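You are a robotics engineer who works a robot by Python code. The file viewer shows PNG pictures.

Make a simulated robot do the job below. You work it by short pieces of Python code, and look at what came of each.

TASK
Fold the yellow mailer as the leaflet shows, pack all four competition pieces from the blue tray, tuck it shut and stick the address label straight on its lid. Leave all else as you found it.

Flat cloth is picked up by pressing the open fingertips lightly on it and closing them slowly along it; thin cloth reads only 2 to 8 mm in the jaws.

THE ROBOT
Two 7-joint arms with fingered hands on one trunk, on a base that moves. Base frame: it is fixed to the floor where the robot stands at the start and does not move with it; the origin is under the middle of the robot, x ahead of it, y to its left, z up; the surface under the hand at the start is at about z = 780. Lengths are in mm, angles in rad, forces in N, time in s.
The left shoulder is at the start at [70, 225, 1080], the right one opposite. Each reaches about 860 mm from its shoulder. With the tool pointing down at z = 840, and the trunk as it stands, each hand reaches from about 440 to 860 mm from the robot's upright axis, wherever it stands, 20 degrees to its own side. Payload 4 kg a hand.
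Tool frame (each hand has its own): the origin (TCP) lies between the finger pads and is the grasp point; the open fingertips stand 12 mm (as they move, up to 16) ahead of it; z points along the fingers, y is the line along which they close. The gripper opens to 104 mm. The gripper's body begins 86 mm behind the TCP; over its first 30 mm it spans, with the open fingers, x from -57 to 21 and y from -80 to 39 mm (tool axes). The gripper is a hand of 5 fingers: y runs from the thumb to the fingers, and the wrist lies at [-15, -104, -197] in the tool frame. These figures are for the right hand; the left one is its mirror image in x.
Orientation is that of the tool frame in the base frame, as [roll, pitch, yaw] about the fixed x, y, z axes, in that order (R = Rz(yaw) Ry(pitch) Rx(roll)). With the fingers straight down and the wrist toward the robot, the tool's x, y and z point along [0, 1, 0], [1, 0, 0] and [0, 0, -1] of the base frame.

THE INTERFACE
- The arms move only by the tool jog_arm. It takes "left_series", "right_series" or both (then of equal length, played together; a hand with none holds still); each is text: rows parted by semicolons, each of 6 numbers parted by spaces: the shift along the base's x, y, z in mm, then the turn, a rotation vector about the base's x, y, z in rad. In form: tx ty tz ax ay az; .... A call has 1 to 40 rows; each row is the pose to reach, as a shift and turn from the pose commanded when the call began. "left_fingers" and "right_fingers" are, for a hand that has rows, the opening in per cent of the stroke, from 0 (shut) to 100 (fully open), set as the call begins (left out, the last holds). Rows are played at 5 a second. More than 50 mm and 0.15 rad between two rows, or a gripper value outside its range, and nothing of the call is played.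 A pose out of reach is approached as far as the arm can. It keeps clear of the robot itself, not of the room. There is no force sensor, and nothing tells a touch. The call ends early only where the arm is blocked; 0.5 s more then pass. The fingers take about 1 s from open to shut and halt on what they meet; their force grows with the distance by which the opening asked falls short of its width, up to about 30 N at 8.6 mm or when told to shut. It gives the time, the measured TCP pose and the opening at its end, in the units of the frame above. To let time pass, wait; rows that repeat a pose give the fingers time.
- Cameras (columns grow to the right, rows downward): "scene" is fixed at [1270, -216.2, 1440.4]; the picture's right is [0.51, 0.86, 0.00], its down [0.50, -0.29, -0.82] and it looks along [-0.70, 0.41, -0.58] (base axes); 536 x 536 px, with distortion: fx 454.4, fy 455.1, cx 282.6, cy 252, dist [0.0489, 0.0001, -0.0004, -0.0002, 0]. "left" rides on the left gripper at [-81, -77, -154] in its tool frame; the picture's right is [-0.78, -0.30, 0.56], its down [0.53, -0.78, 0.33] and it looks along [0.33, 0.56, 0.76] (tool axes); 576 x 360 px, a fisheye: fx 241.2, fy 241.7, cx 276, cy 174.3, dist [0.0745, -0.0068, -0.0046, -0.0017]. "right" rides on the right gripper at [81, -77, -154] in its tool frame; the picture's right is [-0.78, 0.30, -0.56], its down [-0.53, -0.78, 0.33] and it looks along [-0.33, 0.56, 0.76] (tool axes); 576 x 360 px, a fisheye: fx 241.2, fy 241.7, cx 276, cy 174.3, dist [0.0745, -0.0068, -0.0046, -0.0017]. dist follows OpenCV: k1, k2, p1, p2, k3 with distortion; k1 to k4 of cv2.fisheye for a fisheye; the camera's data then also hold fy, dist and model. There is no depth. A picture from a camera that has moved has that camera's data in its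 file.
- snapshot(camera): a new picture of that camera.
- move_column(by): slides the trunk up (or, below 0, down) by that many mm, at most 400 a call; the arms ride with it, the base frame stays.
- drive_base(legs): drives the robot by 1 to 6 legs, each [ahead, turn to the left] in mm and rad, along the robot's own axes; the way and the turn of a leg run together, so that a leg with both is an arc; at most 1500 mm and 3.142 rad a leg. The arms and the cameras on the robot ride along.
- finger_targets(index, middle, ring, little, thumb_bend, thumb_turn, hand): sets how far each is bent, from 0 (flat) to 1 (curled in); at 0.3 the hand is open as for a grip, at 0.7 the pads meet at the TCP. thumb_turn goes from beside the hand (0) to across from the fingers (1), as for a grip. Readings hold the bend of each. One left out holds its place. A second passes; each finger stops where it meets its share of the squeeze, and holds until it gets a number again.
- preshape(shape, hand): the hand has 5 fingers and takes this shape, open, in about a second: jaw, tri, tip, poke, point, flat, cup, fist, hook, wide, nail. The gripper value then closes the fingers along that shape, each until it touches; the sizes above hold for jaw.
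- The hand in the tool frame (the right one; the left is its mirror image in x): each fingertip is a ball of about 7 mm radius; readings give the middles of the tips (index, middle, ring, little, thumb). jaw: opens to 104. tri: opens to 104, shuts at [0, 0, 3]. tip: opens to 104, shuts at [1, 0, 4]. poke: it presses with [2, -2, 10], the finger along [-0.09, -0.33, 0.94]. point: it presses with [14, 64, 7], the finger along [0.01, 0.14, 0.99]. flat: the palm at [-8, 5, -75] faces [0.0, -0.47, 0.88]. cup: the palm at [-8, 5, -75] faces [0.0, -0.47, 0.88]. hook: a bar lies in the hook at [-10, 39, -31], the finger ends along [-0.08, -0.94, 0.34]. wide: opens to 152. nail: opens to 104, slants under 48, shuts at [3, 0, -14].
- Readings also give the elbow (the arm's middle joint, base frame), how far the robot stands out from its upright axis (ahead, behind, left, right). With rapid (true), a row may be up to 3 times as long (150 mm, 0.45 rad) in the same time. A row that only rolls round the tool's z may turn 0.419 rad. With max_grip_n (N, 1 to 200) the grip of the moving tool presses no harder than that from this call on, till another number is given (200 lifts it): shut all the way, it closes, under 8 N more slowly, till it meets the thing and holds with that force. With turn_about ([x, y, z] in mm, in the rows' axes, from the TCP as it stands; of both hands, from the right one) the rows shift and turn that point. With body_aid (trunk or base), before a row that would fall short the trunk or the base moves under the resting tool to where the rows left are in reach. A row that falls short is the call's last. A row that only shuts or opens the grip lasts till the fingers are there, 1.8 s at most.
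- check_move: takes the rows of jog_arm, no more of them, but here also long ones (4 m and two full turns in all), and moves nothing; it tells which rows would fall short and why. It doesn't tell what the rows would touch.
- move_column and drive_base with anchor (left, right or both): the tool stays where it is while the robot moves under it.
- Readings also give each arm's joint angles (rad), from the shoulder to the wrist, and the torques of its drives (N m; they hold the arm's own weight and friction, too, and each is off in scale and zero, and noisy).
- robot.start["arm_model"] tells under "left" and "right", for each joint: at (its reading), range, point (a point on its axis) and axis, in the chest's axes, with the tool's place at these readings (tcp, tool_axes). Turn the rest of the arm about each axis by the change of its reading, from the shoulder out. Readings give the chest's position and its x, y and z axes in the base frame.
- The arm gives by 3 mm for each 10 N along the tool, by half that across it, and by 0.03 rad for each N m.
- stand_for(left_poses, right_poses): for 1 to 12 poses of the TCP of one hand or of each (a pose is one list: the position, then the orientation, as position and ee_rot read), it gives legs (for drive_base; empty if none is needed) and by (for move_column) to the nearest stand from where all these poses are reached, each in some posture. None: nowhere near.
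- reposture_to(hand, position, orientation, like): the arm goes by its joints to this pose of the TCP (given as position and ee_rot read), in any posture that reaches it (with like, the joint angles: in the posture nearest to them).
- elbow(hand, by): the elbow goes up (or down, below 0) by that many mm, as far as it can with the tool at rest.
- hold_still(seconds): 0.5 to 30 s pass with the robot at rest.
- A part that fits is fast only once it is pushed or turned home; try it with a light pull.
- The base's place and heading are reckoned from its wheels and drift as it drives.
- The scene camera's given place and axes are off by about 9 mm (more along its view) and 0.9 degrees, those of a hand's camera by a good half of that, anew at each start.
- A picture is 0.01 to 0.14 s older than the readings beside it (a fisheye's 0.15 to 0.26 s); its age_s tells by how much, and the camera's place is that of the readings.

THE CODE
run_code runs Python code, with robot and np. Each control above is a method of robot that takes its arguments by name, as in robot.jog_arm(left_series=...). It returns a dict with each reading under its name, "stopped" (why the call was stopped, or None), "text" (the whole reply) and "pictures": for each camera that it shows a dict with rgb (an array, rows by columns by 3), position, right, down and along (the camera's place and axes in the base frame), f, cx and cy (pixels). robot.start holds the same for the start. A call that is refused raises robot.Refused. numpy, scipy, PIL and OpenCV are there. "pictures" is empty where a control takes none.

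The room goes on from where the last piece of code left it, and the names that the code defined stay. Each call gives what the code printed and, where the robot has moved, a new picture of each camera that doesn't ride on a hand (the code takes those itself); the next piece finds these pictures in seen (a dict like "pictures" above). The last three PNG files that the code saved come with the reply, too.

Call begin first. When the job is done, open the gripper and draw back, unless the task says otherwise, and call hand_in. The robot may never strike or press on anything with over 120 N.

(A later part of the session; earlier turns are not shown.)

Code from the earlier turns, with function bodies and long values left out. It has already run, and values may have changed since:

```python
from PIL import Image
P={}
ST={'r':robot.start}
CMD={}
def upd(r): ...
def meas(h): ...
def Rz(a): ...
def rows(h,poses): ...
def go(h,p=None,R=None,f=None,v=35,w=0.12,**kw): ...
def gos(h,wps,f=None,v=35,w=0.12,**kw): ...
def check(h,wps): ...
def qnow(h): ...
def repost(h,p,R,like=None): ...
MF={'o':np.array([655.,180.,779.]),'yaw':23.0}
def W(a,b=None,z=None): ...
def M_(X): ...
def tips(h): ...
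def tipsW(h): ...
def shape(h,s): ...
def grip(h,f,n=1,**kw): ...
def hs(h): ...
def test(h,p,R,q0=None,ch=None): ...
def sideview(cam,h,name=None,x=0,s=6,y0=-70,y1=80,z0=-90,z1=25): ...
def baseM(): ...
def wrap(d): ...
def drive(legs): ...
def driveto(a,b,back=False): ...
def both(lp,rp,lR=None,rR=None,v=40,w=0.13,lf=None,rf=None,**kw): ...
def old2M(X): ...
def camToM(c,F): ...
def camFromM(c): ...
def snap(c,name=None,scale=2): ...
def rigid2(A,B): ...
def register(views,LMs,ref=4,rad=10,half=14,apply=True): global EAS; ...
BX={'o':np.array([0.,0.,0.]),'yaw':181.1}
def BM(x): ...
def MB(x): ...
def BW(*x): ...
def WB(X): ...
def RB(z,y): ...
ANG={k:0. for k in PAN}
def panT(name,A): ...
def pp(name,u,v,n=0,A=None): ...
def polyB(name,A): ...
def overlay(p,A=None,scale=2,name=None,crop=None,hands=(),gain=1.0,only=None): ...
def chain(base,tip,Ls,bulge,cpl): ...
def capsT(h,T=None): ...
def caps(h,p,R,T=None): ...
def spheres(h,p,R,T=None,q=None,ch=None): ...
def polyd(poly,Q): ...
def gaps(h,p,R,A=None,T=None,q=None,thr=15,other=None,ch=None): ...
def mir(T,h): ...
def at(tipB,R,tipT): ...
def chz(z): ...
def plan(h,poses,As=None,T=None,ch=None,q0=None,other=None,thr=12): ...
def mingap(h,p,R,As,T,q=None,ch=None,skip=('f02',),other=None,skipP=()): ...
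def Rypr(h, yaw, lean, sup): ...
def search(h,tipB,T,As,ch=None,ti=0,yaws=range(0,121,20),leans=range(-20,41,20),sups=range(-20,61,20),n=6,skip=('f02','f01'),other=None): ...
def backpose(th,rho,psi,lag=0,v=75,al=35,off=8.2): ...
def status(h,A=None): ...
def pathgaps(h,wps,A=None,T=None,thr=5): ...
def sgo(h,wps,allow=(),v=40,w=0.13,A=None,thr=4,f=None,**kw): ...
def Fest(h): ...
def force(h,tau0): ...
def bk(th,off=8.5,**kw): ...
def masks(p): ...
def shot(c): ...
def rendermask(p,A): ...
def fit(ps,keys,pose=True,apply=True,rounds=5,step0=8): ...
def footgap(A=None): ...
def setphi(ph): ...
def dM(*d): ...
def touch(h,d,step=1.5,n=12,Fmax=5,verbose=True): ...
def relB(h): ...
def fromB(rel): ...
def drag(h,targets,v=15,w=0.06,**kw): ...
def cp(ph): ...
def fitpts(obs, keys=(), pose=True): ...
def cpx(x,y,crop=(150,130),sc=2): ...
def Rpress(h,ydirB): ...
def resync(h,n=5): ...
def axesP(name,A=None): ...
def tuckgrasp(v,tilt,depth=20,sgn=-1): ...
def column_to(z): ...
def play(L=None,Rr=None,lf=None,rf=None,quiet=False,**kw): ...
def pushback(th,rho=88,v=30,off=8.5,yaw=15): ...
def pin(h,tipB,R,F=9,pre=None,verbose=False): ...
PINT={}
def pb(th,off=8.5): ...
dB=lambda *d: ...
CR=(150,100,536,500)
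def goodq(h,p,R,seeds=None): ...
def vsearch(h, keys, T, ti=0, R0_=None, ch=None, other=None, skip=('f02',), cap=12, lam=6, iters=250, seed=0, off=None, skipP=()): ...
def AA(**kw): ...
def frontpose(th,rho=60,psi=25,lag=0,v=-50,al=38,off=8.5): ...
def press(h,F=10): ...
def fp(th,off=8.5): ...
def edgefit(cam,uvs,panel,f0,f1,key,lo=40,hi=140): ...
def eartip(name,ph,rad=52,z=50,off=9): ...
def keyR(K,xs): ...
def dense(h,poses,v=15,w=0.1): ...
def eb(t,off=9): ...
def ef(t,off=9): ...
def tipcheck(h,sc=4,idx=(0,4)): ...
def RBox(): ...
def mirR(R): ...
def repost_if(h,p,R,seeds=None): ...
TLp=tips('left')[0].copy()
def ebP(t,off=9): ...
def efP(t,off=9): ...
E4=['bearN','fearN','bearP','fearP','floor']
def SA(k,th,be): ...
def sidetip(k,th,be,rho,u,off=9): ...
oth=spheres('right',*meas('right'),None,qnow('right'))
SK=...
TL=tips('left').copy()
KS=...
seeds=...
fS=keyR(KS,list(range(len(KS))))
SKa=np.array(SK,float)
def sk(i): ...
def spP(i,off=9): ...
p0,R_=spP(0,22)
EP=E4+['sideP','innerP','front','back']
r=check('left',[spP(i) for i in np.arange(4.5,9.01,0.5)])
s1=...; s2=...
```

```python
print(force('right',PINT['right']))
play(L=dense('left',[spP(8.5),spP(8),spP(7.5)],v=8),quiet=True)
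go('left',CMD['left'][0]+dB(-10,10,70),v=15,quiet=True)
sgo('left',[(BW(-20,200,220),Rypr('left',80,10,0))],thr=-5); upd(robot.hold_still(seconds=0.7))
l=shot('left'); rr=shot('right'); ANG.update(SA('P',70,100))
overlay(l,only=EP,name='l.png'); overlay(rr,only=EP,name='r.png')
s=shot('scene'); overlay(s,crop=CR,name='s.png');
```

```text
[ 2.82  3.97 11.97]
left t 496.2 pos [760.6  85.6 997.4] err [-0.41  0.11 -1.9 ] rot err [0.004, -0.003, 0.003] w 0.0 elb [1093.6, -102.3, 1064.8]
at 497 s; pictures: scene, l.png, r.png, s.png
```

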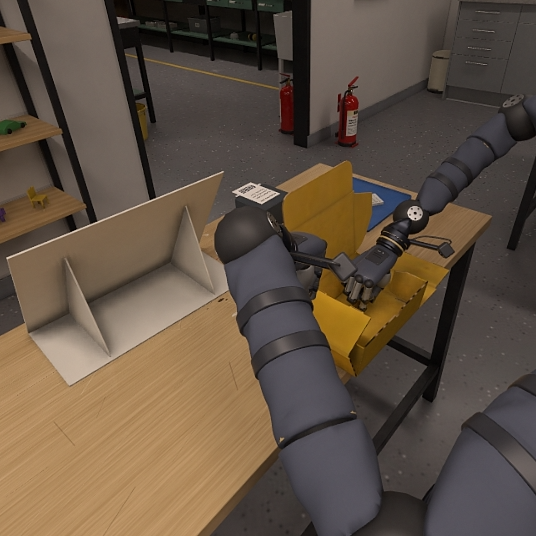

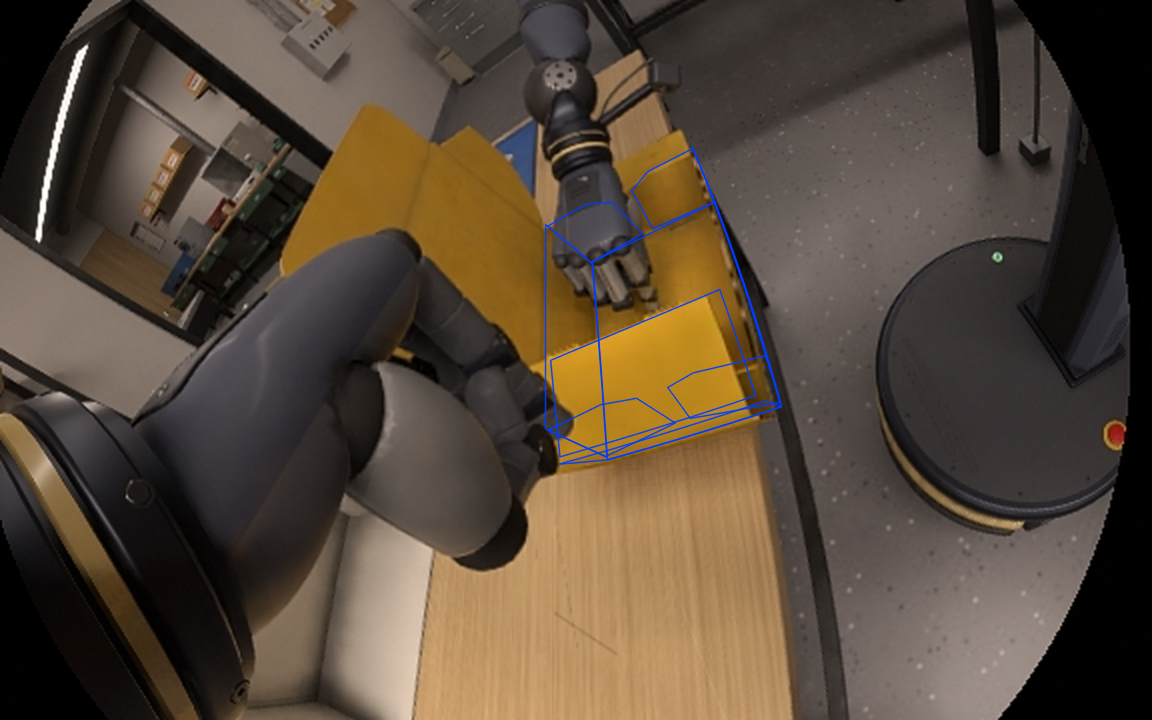

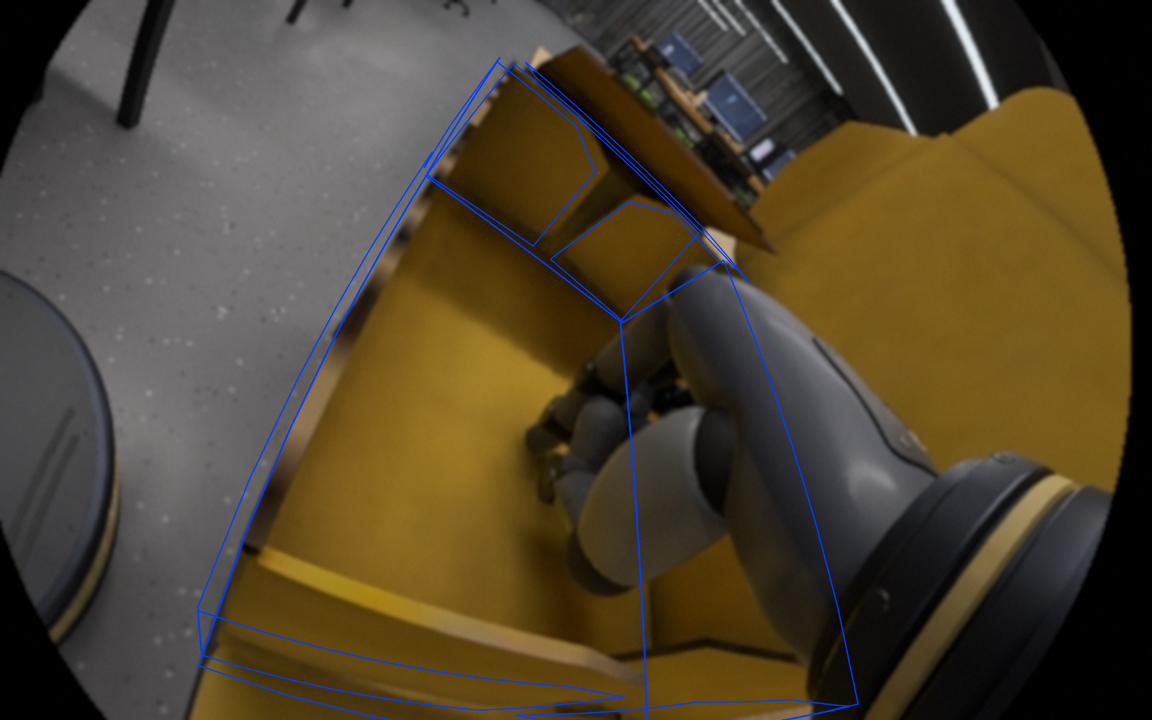

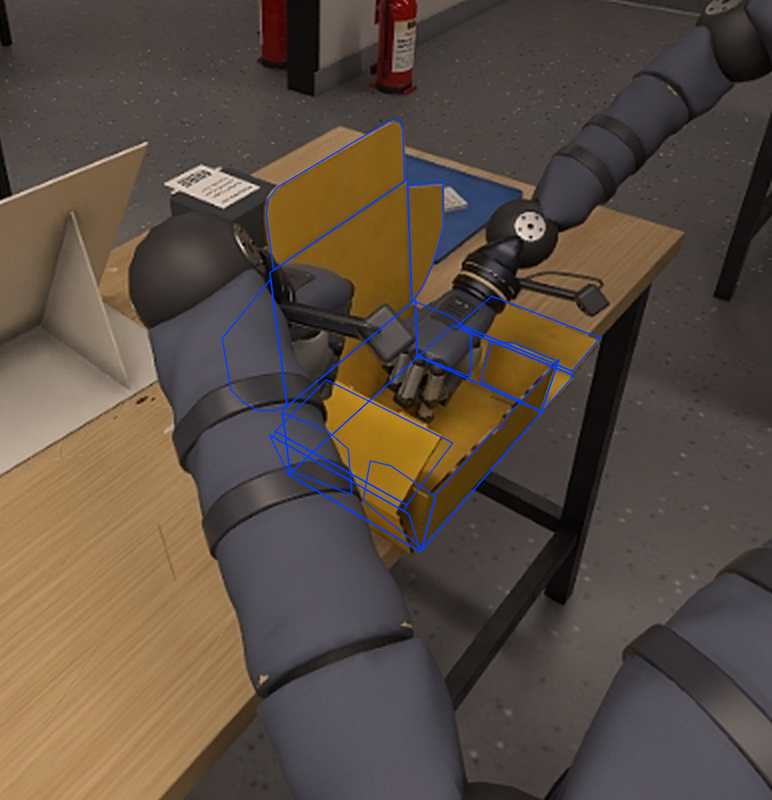

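```python
def h2(x,y): return ((x+0.5)/2-0.5,(y+0.5)/2-0.5)
def sp(x,y): return cpx(x,y,CR[:2])
ANG['spineP']=45
fitpts([(l,h2(708,294),'innerP',(-71,283)),(l,h2(751,417),'innerP',(-73,205)),(l,h2(682,129),'innerN',(-71,-283)),(rr,h2(579,47),'innerP',(-71,283)),(rr,h2(775,252),'innerP',(71,283)),
        (s,sp(438,437),'innerP',(-71,283)),(s,sp(399,510),'innerP',(-73,205)),(s,sp(595,339),'innerN',(-71,-283)),(s,sp(413,553),'floor',(-77.5,121))],['sideP','innerP'])
fit([s],['back'],pose=False,step0=1)
overlay(l,only=EP,name='l.png',crop=(200,50,450,270),scale=3)
# jaw tips as a function of opening
def jawT(h,w): 
    y=w/2+7; return mir([[6,y,3.5],[-10.5,y,4],[-28,y+1,0],[-43,y+1,-15],[0,-y,2.5]],h)
def rollpose(h,thumb,finger,u=-3,yaw=0):
    # thumb / finger tip centres as (s,z): s inward from the side crease
    k=1 if h=='left' else -1
    t=np.array([u,k*(121-thumb[0]),thumb[1]]); f=np.array([u,k*(121-finger[0]),finger[1]]); y=f-t; w=np.linalg.norm(y)-14; y/=np.linalg.norm(y)
    z=np.array([0,-k*y[2],k*y[1]]); R=RB(z,y); T=jawT(h,w)
    return BW(t)-R@T[4],R,w,T
RK=[((-45,40),(22,112),ANG['sideP'],ANG['spineP']+ANG['innerP']),((-10,48),(55,100),90,80),((-10,42),(60,75),90,103),((-10,32),(52,45),90,135),((-10,27),(36,30),90,160),((-10,25),(16,25),90,180)]
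oth=spheres('right',*meas('right'),None,qnow('right')); q=qnow('left')
for t,f,th,be in RK:
    p,R,w,T=rollpose('left',t,f,u=-12); print(t,f,'w',round(w),end=' '); q=plan('left',[(p,R)],[SA('P',th,be)],T,q0=q,other=oth,thr=6)
```

```text
fitpts {'sideP': 66.5, 'innerP': 43.6} [-113.1  -38.2    0. ] 355.7 [-0.1  1.  -0.3 -1.4 -1.3  0.6 -1.3 -1.2 -0.3 -0.   0.6 -0.9 -2.7 -0.2  0.7 -0.  -0.7 -0.7]
fit {'back': 85.1} [-113.1  -38.2    0. ] 355.7
Traceback (most recent call last):
  File "code88", line 21, in <module>
    p,R,w,T=rollpose('left',t,f,u=-12); print(t,f,'w',round(w),end=' '); q=plan('left',[(p,R)],[SA('P',th,be)],T,q0=q,other=oth,thr=6)
            ~~~~~~~~^^^^^^^^^^^^^^^^^^
  File "code88", line 15, in rollpose
    t=np.array([u,k*(121-thumb[0]),thumb[1]]); f=np.array([u,k*(121-finger[0]),finger[1]]); y=f-t; w=np.linalg.norm(y)-14; y/=np.linalg.norm(y)
                                                                                                                           ^^^^^^^^^^^^^^^^^^^^
numpy._core._exceptions._UFuncOutputCastingError: Cannot cast ufunc 'divide' output from dtype('float64') to dtype('int64') with casting rule 'same_kind'
at 497 s; pictures: l.png
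```

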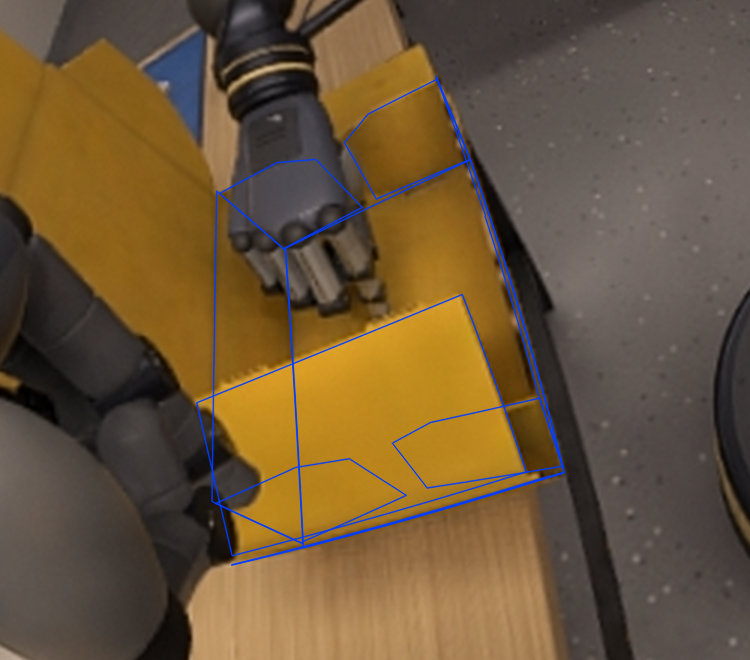

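```python
def rollpose(h,thumb,finger,u=-12):
    k=1 if h=='left' else -1
    t=np.array([u,k*(121-thumb[0]),thumb[1]],float); f=np.array([u,k*(121-finger[0]),finger[1]],float); y=f-t; w=np.linalg.norm(y)-14; y/=np.linalg.norm(y)
    z=np.array([0,-k*y[2],k*y[1]]); R=RB(z,y); T=jawT(h,w)
    return BW(t)-R@T[4],R,w,T
print(pp('innerP',0,205),pp('innerP',0,283))
RK=[((-42,42),(20,118),66.5,88.6),((-10,48),(52,100),90,80),((-10,42),(60,75),90,103),((-10,32),(52,45),90,135),((-10,27),(36,30),90,160),((-10,25),(16,25),90,180)]
q=qnow('left')
for t,f,th,be in RK:
    p,R,w,T=rollpose('left',t,f); print(t,f,'w',round(w),end=' '); q=plan('left',[(p,R)],[SA('P',th,be)],T,q0=q,other=oth,thr=6)
```

```text
[  0.   149.91  78.61] [  0.    79.19 111.52]
(-42, 42) (20, 118) w 84 0 e0 m0.46 elb [-391.  332.  160.] wr [-83. 313. 125.] {'innerP': ('f12', 5.5)}
(-10, 48) (52, 100) w 67 0 e0 m0.59 elb [-390.  334.  162.] wr [-87. 269. 160.] {'sideP': ('t2', 1.6), 'innerP': ('f12', -2.2)}
(-10, 42) (60, 75) w 63 0 e0 m0.69 elb [-378.  350.  180.] wr [-89. 236. 195.] {'sideP': ('t2', 1.6), 'innerP': ('f12', -5.0)}
(-10, 32) (52, 45) w 49 0 e0 m0.74 elb [-360.  360.  199.] wr [-92. 204. 212.] {'sideP': ('t2', 1.6), 'spineP': ('t0', 2.1), 'innerP': ('f12', -2.2)}
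(-10, 27) (36, 30) w 32 0 e0 m0.76 elb [-347.  365.  214.] wr [-93. 186. 221.] {'sideP': ('t0', -2.3), 'spineP': ('t0', -2.3), 'innerP': ('f12', 2.4)}
(-10, 25) (16, 25) w 12 0 e0 m0.77 elb [-341.  371.  226.] wr [-93. 183. 225.] {'fearP': ('f02', -1.2), 'bearP': ('f22', -0.4), 'sideP': ('t0', -1.0), 'spineP': ('t0', -1.0), 'innerP': ('f02', 1.8)}
at 497 s; pictures: none, as the robot has not moved
```

```python
shape('left','jaw'); grip('left',84)
RK=[((-50,46),(18,126)),((-10,48),(52,102)),((-10,43),(60,76)),((-10,35),(53,47)),((-10,30),(38,33)),((-10,28),(18,28))]
RKa=np.array([np.r_[a,b] for a,b in RK],float)
def rk(h,i,**kw): x=[np.interp(i,np.arange(len(RKa)),RKa[:,j]) for j in range(4)]; return rollpose(h,x[:2],x[2:],**kw)
p,R,w,T=rk('left',0)
sgo('left',[(p+dB(0,40,70),R),(p,R)],thr=3,f=w/1.04)
def roll(h,idx):
    for i in idx:
        p,R,w,T=rk(h,i); go(h,p,R,f=float(np.clip(w/1.04,0,100)),v=7,w=0.06,quiet=True)
    print(h,'w',ST['r'][h+'_width'],'tips',WB(tipsW(h))[[0,1,2,4]].round().tolist())
roll('left',np.arange(0.33,2.01,0.3333))
ANG.update(SA('P',90,103)); l1=overlay(shot('left'),only=EP,crop=(150,60,450,360)); r1=overlay(shot('right'),only=EP,crop=(150,0,450,220))
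roll('left',np.arange(2.33,4.01,0.3333))
ANG.update(SA('P',90,160)); l2=overlay(shot('left'),only=EP,crop=(150,60,450,360)); r2=overlay(shot('right'),only=EP,crop=(150,0,450,220))
Image.fromarray(np.hstack([l1,l2])).save('l.png'); Image.fromarray(np.hstack([r1,r2])).save('r.png')
```

```text
left t 502.5 pos [733.1 137.7 866.5] err [-0.69  0.74 -0.42] rot err [0.001, -0.001, -0.003] w 91.3 elb [1072.1, -16.3, 953.5]
left w 62.8 tips [[-18.0, 61.0, 74.0], [-1.0, 60.0, 76.0], [15.0, 64.0, 77.0], [-12.0, 131.0, 43.0]]
left w 33.3 tips [[-17.0, 84.0, 32.0], [-2.0, 82.0, 32.0], [14.0, 83.0, 36.0], [-14.0, 126.0, 31.0]]
at 513 s; pictures: scene, l.png, r.png
```

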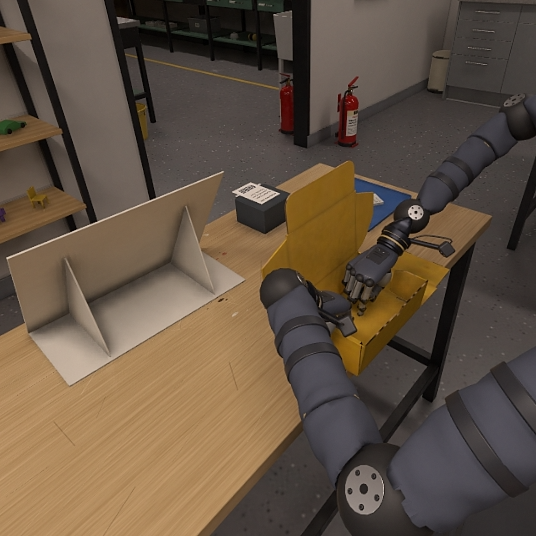

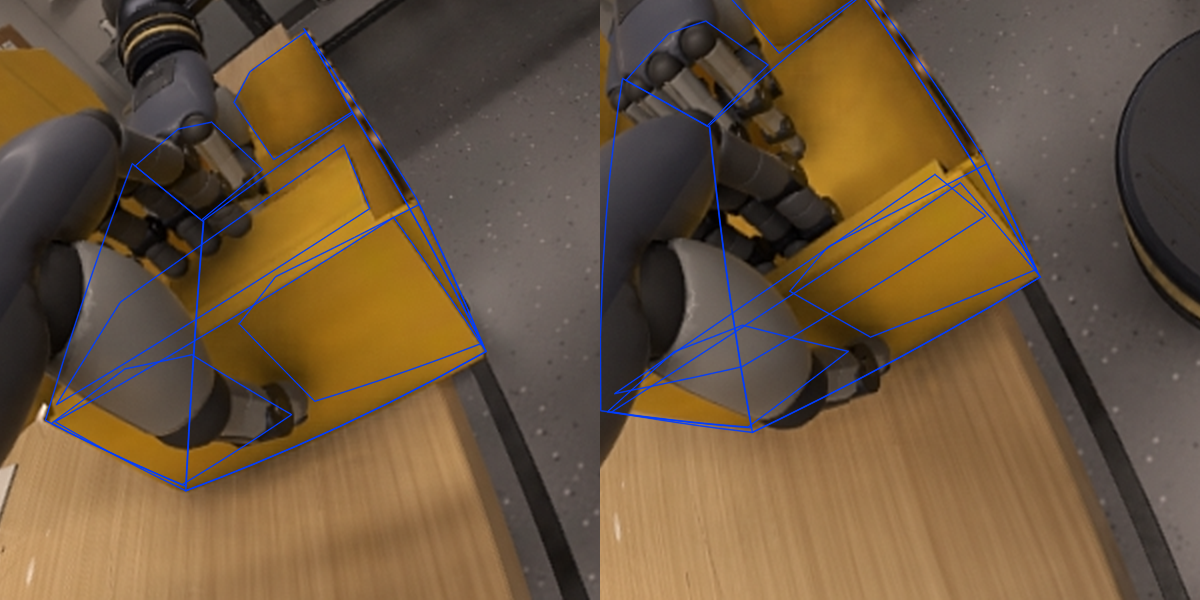

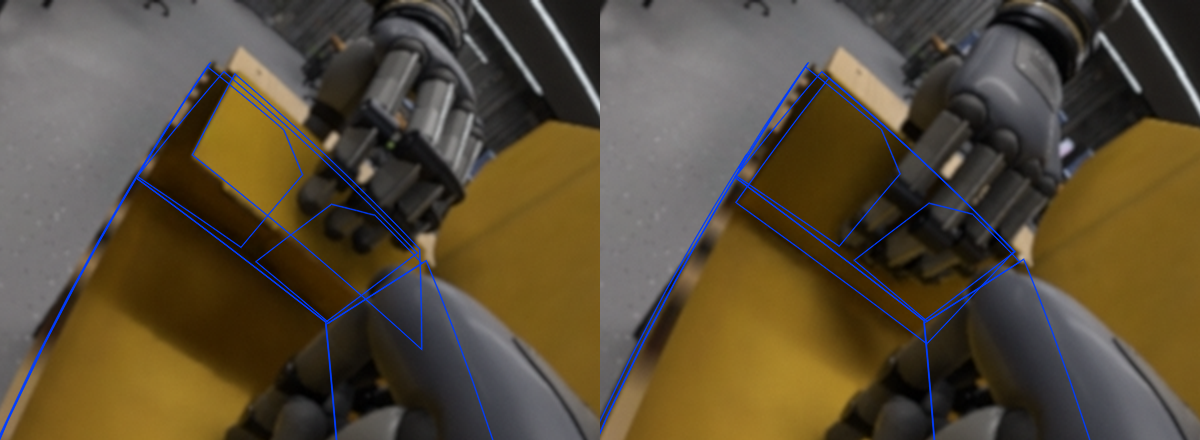

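```python
roll('left',[4.33,4.66,5])
go('left',CMD['left'][0]+dB(0,1.5,0),f=0,quiet=True,max_grip_n=25); grip('left',0,n=4); hs('left'); print(WB(tipsW('left')).round())
r1=overlay(shot('right'),only=[],crop=(170,10,400,200),scale=3,gain=1.6)
go('left',CMD['left'][0]+dB(0,-2,0),f=40,quiet=True); upd(robot.hold_still(seconds=1.0)); print(WB(tipsW('left')).round())
r2=overlay(shot('right'),only=[],crop=(170,10,400,200),scale=3,gain=1.6)
Image.fromarray(np.hstack([r1,r2])).save('r.png')
ANG.update(SA('P',90,180)); overlay(shot('left'),only=EP,name='l.png');
```

```text
left w 18.5 tips [[-17.0, 105.0, 29.0], [-1.0, 104.0, 28.0], [14.0, 104.0, 32.0], [-12.0, 123.0, 31.0]]
left jaw 12.8 [0.69, 0.67, 0.67, 0.67, 0.67, 1.0] [[-4.9, 11.4, 2.2], [11.3, 12.5, 1.8], [27.4, 12.5, -1.3], [43.1, 13.0, -11.8], [-1.1, -6.5, 1.4]]
[[-17. 106.  29.]
 [ -1. 105.  29.]
 [ 15. 105.  32.]
 [ 31. 104.  42.]
 [-13. 124.  29.]]
[[-18.  87.  27.]
 [ -1.  86.  26.]
 [ 15.  86.  31.]
 [ 31.  82.  42.]
 [-12. 144.  29.]]
at 519 s; pictures: scene, r.png, l.png
```

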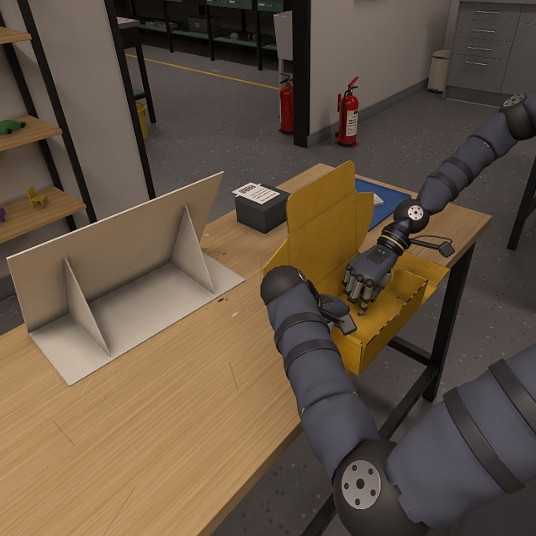

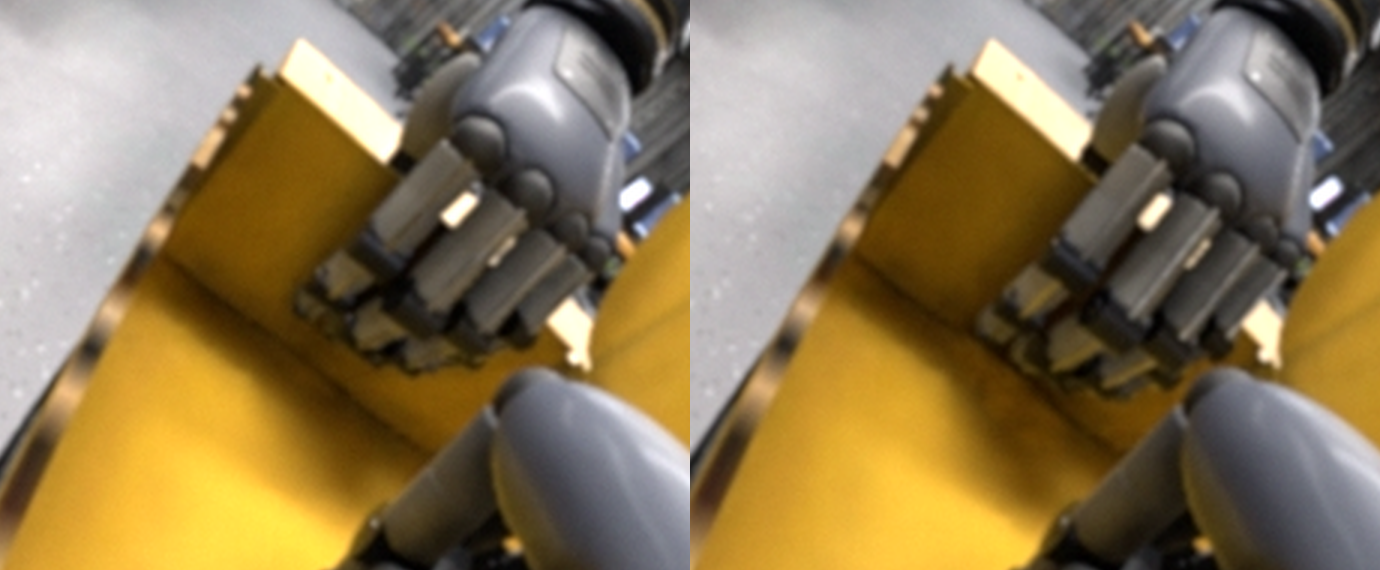

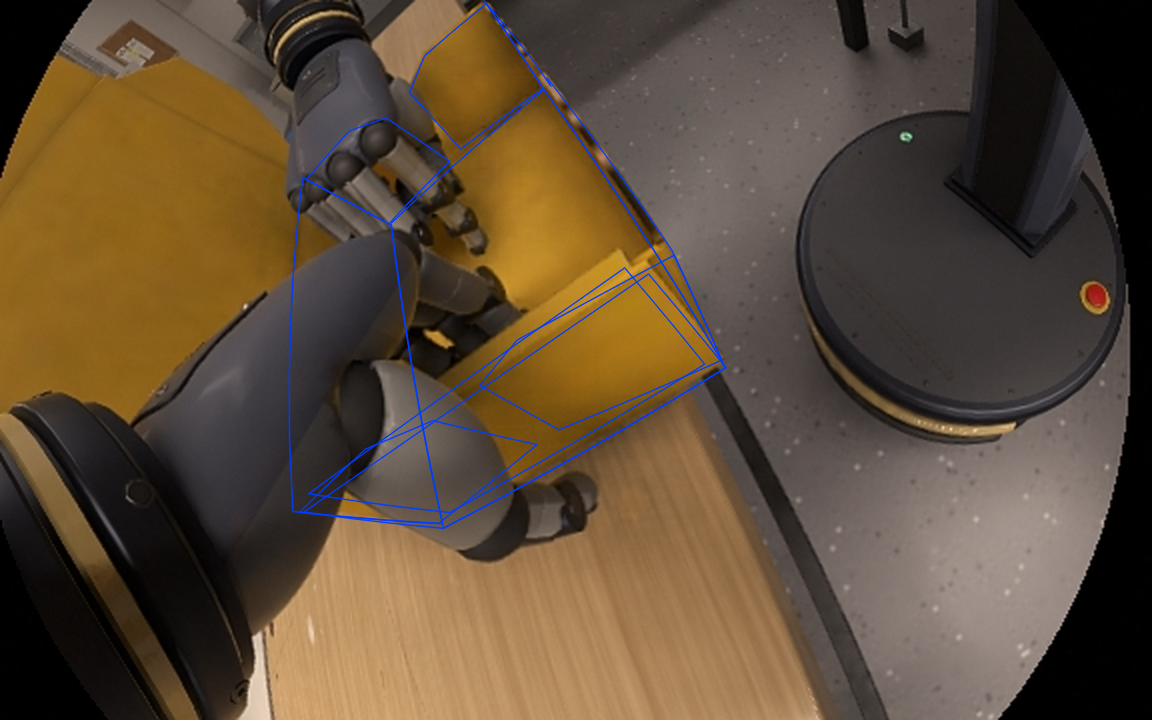

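```python
go('right',CMD['right'][0]+[0,0,40],quiet=True)
sgo('right',[(CMD['right'][0]+dB(-15,-40,100),None),(BW(-40,-200,190),Rypr('right',75,15,0))],thr=0)
go('left',CMD['left'][0]+dB(0,1,0),f=0,quiet=True); grip('left',0,n=3)
go('left',CMD['left'][0]+dB(-15,0,1),v=4,quiet=True); BX['o']=BM((-15,-3,0))
grip('left',45,n=2); go('left',CMD['left'][0]+dB(0,0,110),v=20,quiet=True)
sgo('left',[(W(-130,330,220),Rypr('left',60,25,0))])
upd(robot.hold_still(seconds=0.5))
s=shot('scene'); rr=shot('right'); overlay(rr,only=EP,name='r.png'); overlay(shot('left'),only=EP,name='l.png')
```

```text
right t 521.6 pos [679.8 473.7 968.8] err [-1.24  0.8  -0.5 ] rot err [-0.001, -0.003, 0.002] w 0.0 elb [796.9, 889.6, 1215.8]
left t 530.9 pos [818.5 -75.6 999. ] err [-0.66  0.31 -0.3 ] rot err [0.002, 0.0, 0.001] w 47.5 elb [1236.3, -115.7, 1175.8]
at 531 s; pictures: scene, r.png, l.png
```

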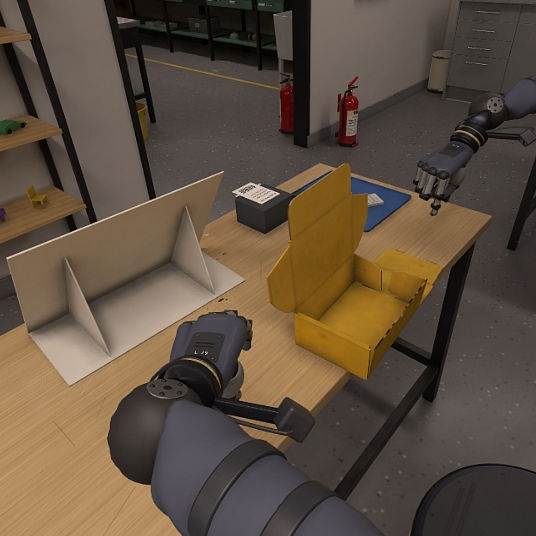

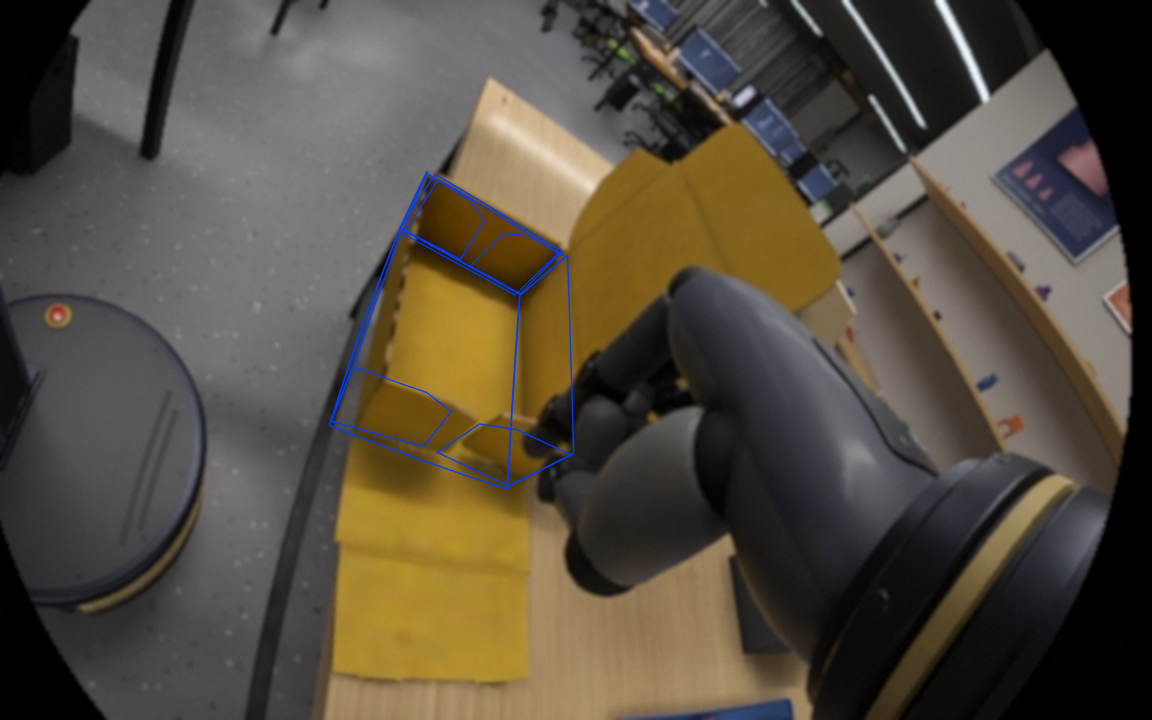

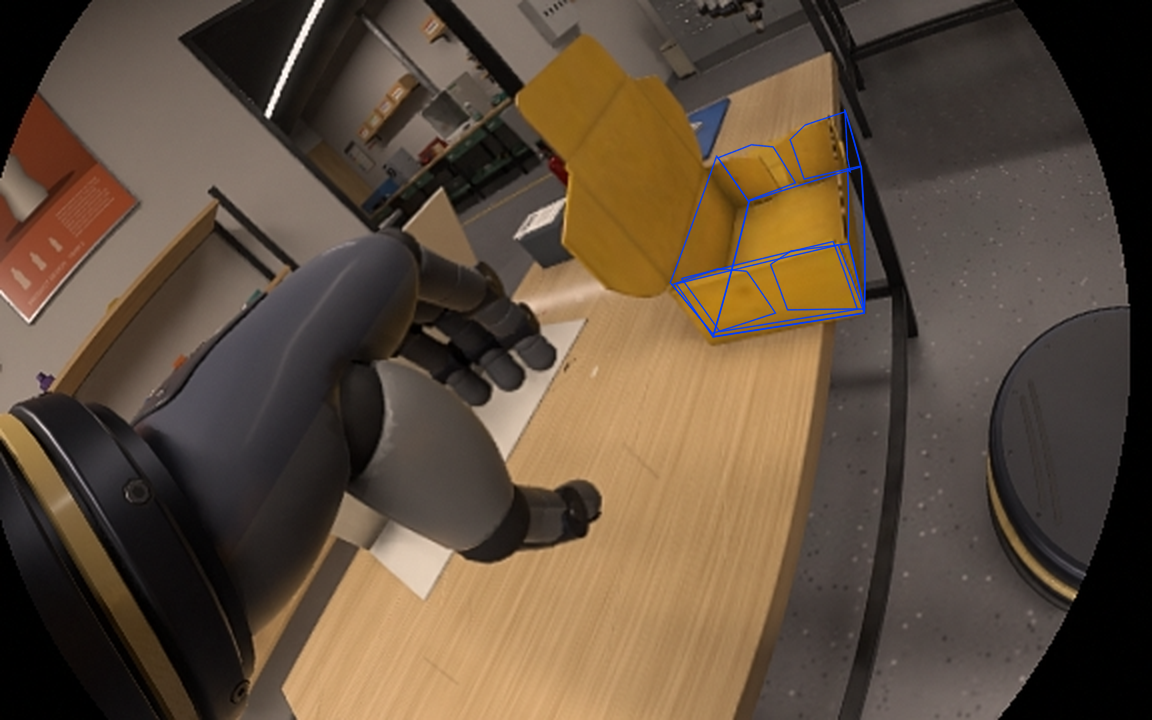

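```python
l=P['left']; ANG.update(front=87,back=86)
fitpts([(rr,h2(333,672),'innerN',(-71,-283)),(rr,h2(527,679),'innerN',(71,-283)),(rr,h2(335,542),'sideN',(-77.5,-199)),(l,h2(712,343),'floor',(79,122.5)),(l,h2(866,315),'floor',(-79,122.5)),(s,(367.5,379),'floor',(-79,122.5))],[])
fit([s],['back','lid'],step0=1)
def edgeu(v):
    # u of the table's edge at box coordinate v
    us=np.arange(-150,100,0.5); m=BM(np.c_[us,np.full(len(us),v),us*0]); return us[np.argmin(np.abs(m[:,0]-(-171+0.0735*m[:,1])))]
print(edgeu(-183),edgeu(120))
overlay(s,crop=CR,name='s.png'); overlay(rr,name='r.png',crop=(100,50,400,360));
```

```text
fitpts {} [-120.3  -36.6    0. ] 360.5 [-0.2  0.8 -0.2  0.   0.3 -0.7 -0.4  1.   1.1 -2.2 -1.7  0.4]
fit {'back': 86.0, 'lid': 0.4} [-121.   -34.8    0. ] 360.6
-68.0 -42.5
at 531 s; pictures: s.png, r.png
```

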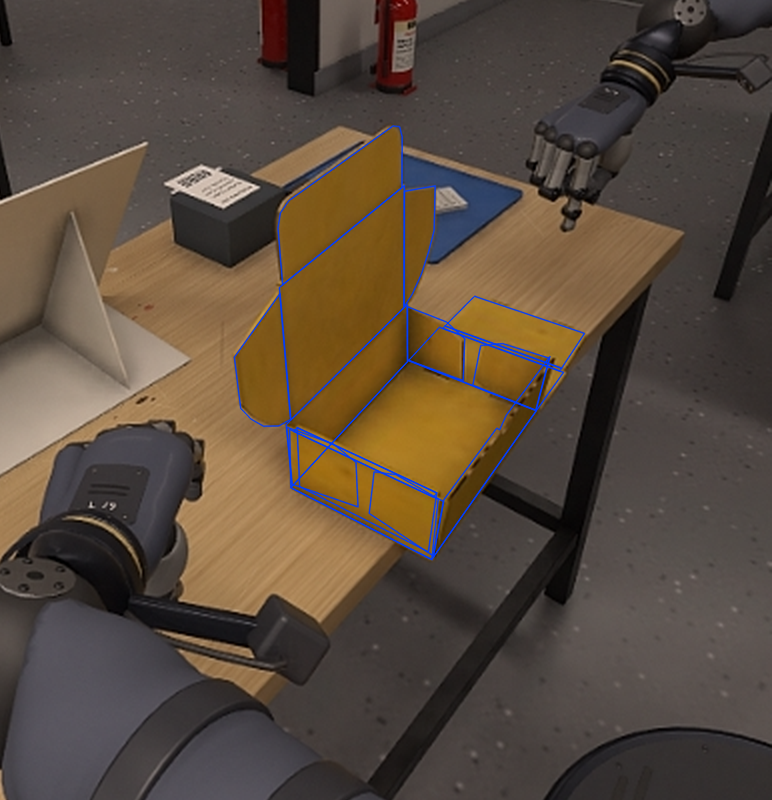

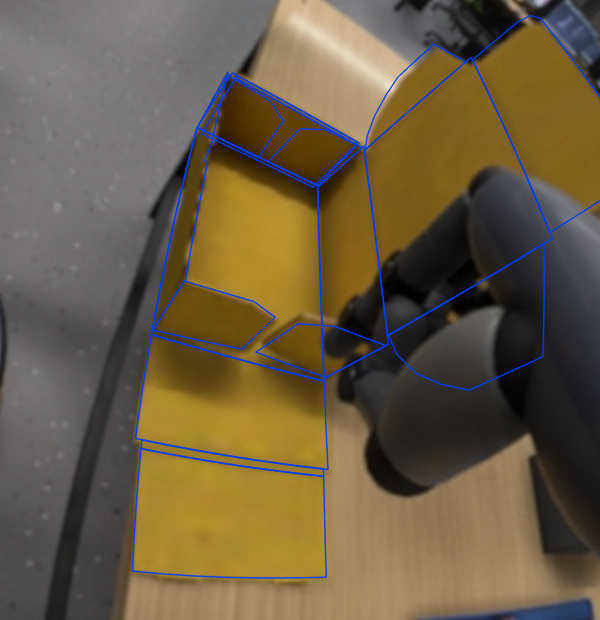

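```python
TR=tips('right').copy(); TRp=TR[0].copy()
K=vsearch('right',[((-66,-70,45),[ANG])],TR,R0_=Rypr('right',80,10,20),cap=5,skip=('f02','f01'))
R_=K[0][1]
sgo('right',[at((-50,-70,130),R_,TRp),at((-55,-70,45),R_,TRp)],thr=1)
gos('right',[at((-86,-70,45),R_,TRp)],v=4); gos('right',[at((-72,-70,47),R_,TRp),at((-70,-70,130),R_,TRp)],v=15,quiet=True)
sgo('right',[(BW(-60,-230,190),Rypr('right',75,15,0))],thr=0)
BX['o']=BM((-10,0,0)); BX['yaw']-=3
s=shot('scene'); fit([s],['back','lid'],step0=3); print(edgeu(-183),edgeu(120)); overlay(s,crop=CR,name='s.png');
```

```text
[-66 -70  45] gap 5.2 z [-0.34  0.14 -0.93] y [0.18 0.98 0.09] turn 5
right t 533.2 pos [725.1 350.8 828.2] err [ 0.93 -2.21  1.51] rot err [0.001, -0.003, 0.003] w 0.0 elb [671.8, 718.6, 1158.0]
right t 535.1 pos [753.5 363.6 826.6] err [-0.05  0.73 -0.09] rot err [0.002, -0.0, 0.004] w 0.0 elb [677.8, 726.5, 1168.7]
right t 538.8 pos [681.9 504.8 969.6] err [ 0.23 -0.67  0.3 ] rot err [-0.001, -0.002, 0.003] w 0.0 elb [827.0, 909.5, 1205.4]
fit {'back': 86.0, 'lid': -0.2} [-134.   -39.4    0. ] 359.1
-50.5 -33.0
at 539 s; pictures: scene, s.png
```

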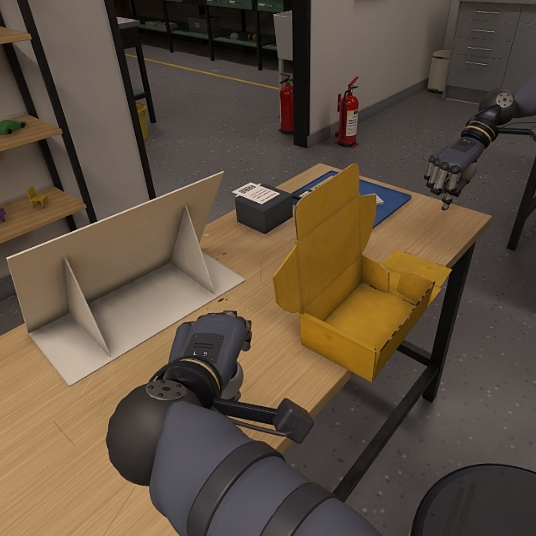

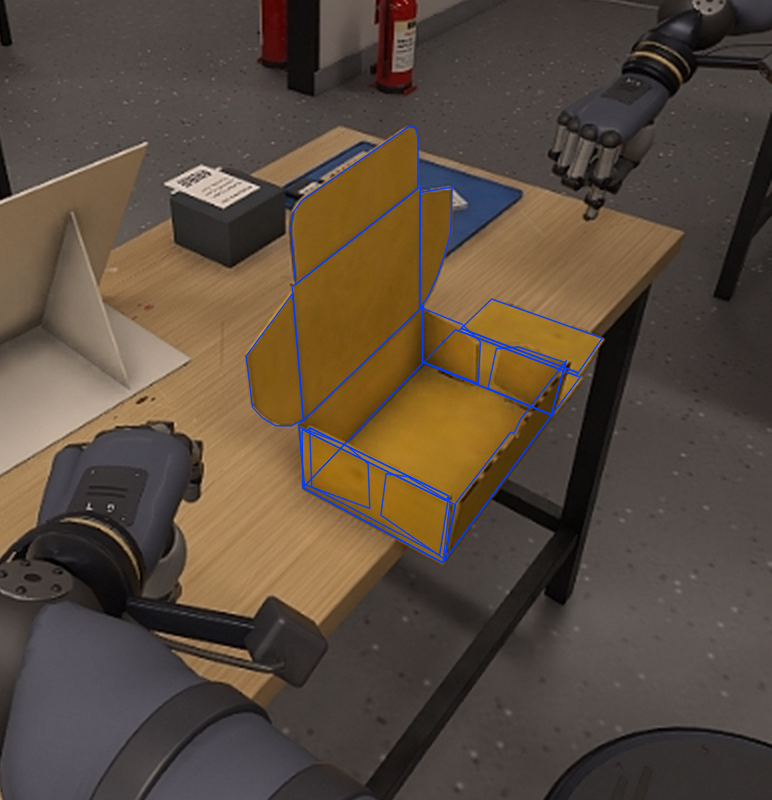

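```python
Rold=Rz(MF['yaw']+356.2)
def spN(i,off=9): return at(sidetip('N',*sk(i),off=off),RBox()@np.diag([1,-1,1])@Rold.T@fS(i)@np.diag([-1,1,1]),TRp)
shape('left','poke'); TLp=tips('left')[0].copy()
RpL=RBox()@Rz(-MF['yaw'])@Rypr('left',85,17,-3)
sgo('left',[at((-10,90,150),RpL,TLp),at((0,40,70),RpL,TLp),at((8,28,15),RpL,TLp)],thr=2)
press('left',12); status('left')
p,R=BW(-130,-300,170),Rypr('right',50,45,30)
sgo('right',[(BW(-90,-330,220),None)])
q,m,pts=goodq('right',p,R,[np.array([-0.2,0.4,0.1,1.7,1.8,-0.9,-0.7])]); print(q,m,M_(pts[3]))
repost('right',p,R,q)
p0,R_=spN(0,22)
sgo('right',[(p0+dB(-60,-30,60),R_),(p0+dB(-50,-10,-5),R_),(p0,R_)],thr=3)
status('right')
play(Rr=dense('right',[spN(i) for i in np.arange(0,4.01,0.25)],v=9),quiet=True)
ANG.update(SA('N',90,0)); EN=E4+['sideN','innerN','front','back']
s=shot('scene'); overlay(s,crop=CR,name='s.png',only=EN); overlay(shot('left'),only=EN,name='l.png',crop=(150,0,450,220),scale=3);
```

```text
left t 543.5 pos [710.6 239.7 797.2] err [-0.87 -0.07 -0.37] rot err [0.005, -0.007, 0.004] w 0.0 elb [1054.5, -20.9, 966.9]
pin left F [-1.5   0.43 17.14] tip [ 7.54 34.76  9.55]
left tipB [ 7.5 34.8  9.5] thumbB [ 0.9 49.9 50.7] q [ 0.51  0.59 -0.87  1.65  1.52 -0.92 -1.06] elb [-375.  347.  184.] {'floor': ('f02', -0.2), 'fearP': ('t0', 0.4), 'spineP': ('t0', 6.0), 'innerP': ('t0', 4.3), 'table': ('f02', 2.2)}
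right t 546.5 pos [699.  618.6 999.3] err [ 0.83 -0.01  0.  ] rot err [-0.003, -0.0, 0.002] w 0.0 elb [931.3, 942.6, 1172.1]
[-0.43  0.55  0.6   1.91  2.2  -1.55 -1.02] 0.45851669957259955 [-599.71 -465.05  169.21]
right [744.6, 601.6, 949.2] [-0.527, 0.668, 0.546, 1.92, 2.297, -1.435, -1.107] [1016.3, 856.2, 978.8]
NOT MOVED right hand would fall short: row 2, 3 (row 2: the arm would meet the robot's body; short by 36.0 mm and 0.0 rad; another posture of the arm reaches the last pose; with body_aid the robot looks for a place from which the rows are in reach)
right fingertips at the last pose, as now bent (base frame): [[722.0, 472.0, 760.0], [753.0, 503.0, 733.0], [762.0, 499.0, 717.0], [769.0, 498.0, 704.0], [749.0,
Traceback (most recent call last):
  File "code95", line 13, in <module>
    sgo('right',[(p0+dB(-60,-30,60),R_),(p0+dB(-50,-10,-5),R_),(p0,R_)],thr=3)
    ~~~^^^^^^^^^^^^^^^^^^^^^^^^^^^^^^^^^^^^^^^^^^^^^^^^^^^^^^^^^^^^^^^^^^^^^^^
  File "code41", line 15, in sgo
    if 'fall short' in r['text']: print('NOT MOVED',r['text'][:400]); raise RuntimeError('reach')
                                                                      ^^^^^^^^^^^^^^^^^^^^^^^^^^^
RuntimeError: reach
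at 552 s; pictures: scene
```

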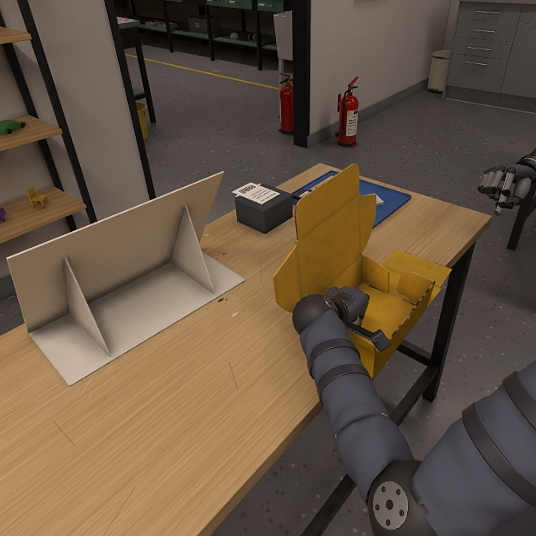

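```python
s=shot('scene'); fit([s],['back'],step0=2); print(edgeu(-183))
def spN(i,off=9):
    R=RBox()@np.diag([1,-1,1])@Rold.T@fS(i)@np.diag([-1,1,1]); R=Rz(np.interp(i,[0,3,5],[15,12,0]))@R
    return at(sidetip('N',*sk(i),off=off),R,TRp)
p0,R_=spN(0,22)
wps=[(p0+dB(-35,-60,70),R_),(p0+dB(-30,-50,-3),R_),(p0,R_)]
print(pathgaps('right',wps)); 
for i in range(5): print(i,gaps('right',*spN(i),SA('N',*sk(i)[:2]),None,None,6))
r=check('right',wps+[spN(i) for i in np.arange(0,9.01,0.5)])
```

```text
fit {'back': 86.0} [-133.9  -39.4    0. ] 359.5
-51.5
{'table': ('f10', -3.5)}
0 {'sideN': ('f02', -0.1), 'spineN': ('f02', 5.6), 'table': ('f10', -3.5)}
1 {'sideN': ('f02', 0.0), 'table': ('f10', -2.7)}
2 {'sideN': ('f02', 0.1), 'table': ('f10', -0.9)}
3 {'sideN': ('f02', 0.6), 'table': ('f30', -1.5)}
4 {'fearN': ('f02', 5.6), 'sideN': ('f02', 0.8)}
every row is in reach
right fingertips at the last pose, as now bent (base frame): [[695.0, 359.0, 836.0], [686.0, 370.0, 885.0], [672.0, 379.0, 893.0], [660.0, 385.0, 900.0], [700.0, 365.0, 879.0]]
at 552 s; pictures: scene
```

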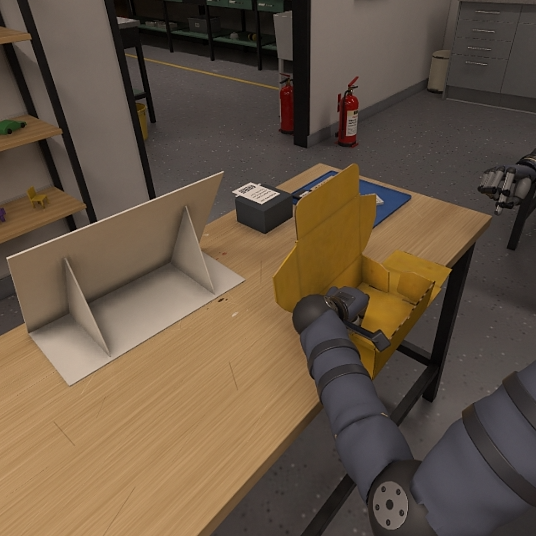

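```python
def spN(i,off=9):
    R=RBox()@np.diag([1,-1,1])@Rold.T@fS(i)@np.diag([-1,1,1]); R=Rz(np.interp(i,[0,3,5],[3,2,0]))@R
    return at(sidetip('N',*sk(i),off=off),R,TRp)
p0,R_=spN(0,22)
wps=[(p0+dB(-32,-70,70),R_),(p0+dB(-28,-60,-3),R_),(p0,R_)]
print(pathgaps('right',wps),[gaps('right',*spN(i),SA('N',*sk(i)[:2]),None,None,6).get('table') for i in range(5)])
r=check('right',wps+[spN(i) for i in np.arange(0,9.01,0.5)])
if 'fall short' not in r['text']:
    sgo('right',wps,thr=2); status('right')
    play(Rr=dense('right',[spN(i) for i in np.arange(0,4.01,0.25)],v=9),quiet=True)
    ANG.update(SA('N',90,0)); EN=E4+['sideN','innerN','front','back']
    s=shot('scene'); overlay(s,crop=CR,name='s.png',only=EN); overlay(shot('left'),only=EN,name='l.png',crop=(150,0,450,220),scale=3);
```

```text
{} [('f10', 5.6), ('f10', 5.9), None, None, None]
right hand would fall short: row 7, 8, 9 (row 7: the arm would meet the robot's body; short by 7.0 mm and 0.035 rad; another posture of the arm reaches the last pose; with body_aid the robot looks for a place from which the rows are in reach)
right fingertips at the last pose, as now bent (base frame): [[695.0, 359.0, 836.0], [686.0, 370.0, 885.0], [672.0, 379.0, 893.0], [660.0, 385.0, 900.0], [700.0, 365.0, 879.0]]
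at 552 s; pictures: scene
```

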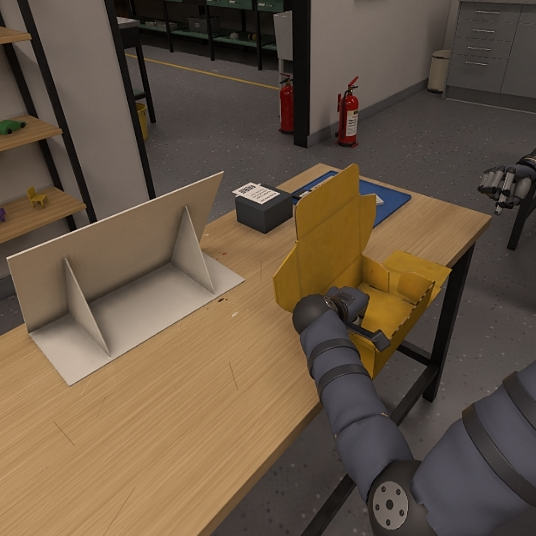

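```python
ok=False
for prof in ([5,8,9,6,0],[6,10,11,7,0],[8,12,13,9,0]):
    def spN(i,off=9,prof=prof):
        R=RBox()@np.diag([1,-1,1])@Rold.T@fS(i)@np.diag([-1,1,1]); R=Rz(np.interp(i,[0,1,2,3,5],prof))@R
        return at(sidetip('N',*sk(i),off=off)+[np.interp(i,[0,1,2,3,4],[-1,-1,-3,-5,0]),0,0],R,TRp)
    p0,R_=spN(0,22); wps=[(p0+dB(-32,-70,70),R_),(p0+dB(-28,-60,-3),R_),(p0,R_)]
    print(prof,pathgaps('right',wps),[gaps('right',*spN(i),SA('N',*sk(i)[:2]),None,None,6).get('table') for i in np.arange(0,4,0.5)])
    r=robot.check_move(right_series=rows('right',wps+[spN(i) for i in np.arange(0,9.01,0.5)])); print(r['text'][:130])
    if 'fall short' not in r['text']: ok=True; break
if ok:
    sgo('right',wps,thr=0); status('right')
    play(Rr=dense('right',[spN(i) for i in np.arange(0,4.01,0.25)],v=9),quiet=True)
    ANG.update(SA('N',90,0)); EN=E4+['sideN','innerN','front','back']
    s=shot('scene'); overlay(s,crop=CR,name='s.png',only=EN); overlay(shot('left'),only=EN,name='l.png',crop=(150,0,450,220),scale=3);
```

```text
[5, 8, 9, 6, 0] {} [('f10', 5.1), ('f10', 3.9), ('f10', 2.8), ('f10', 3.8), ('f10', 5.1), ('f20', 5.1), None, ('f30', 2.4)]
every row is in reach
right fingertips at the last pose, as now bent (base frame): [[695.0, 359.0, 836.0], [686.0, 370.0, 885.0], 
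right t 556.8 pos [722.7 472.1 756. ] err [-0.02 -1.23  0.22] rot err [0.002, -0.003, -0.006] w 0.0 elb [1136.0, 647.8, 908.3]
right tipB [ -70.4 -181.8  -19.4] thumbB [-102.8 -208.   -30.7] q [-0.54 -0.08  0.07  1.47  2.87 -0.74 -0.89] elb [-655. -261.  129.] {'table': ('f10', 5.1)}
at 562 s; pictures: scene, s.png, l.png
```

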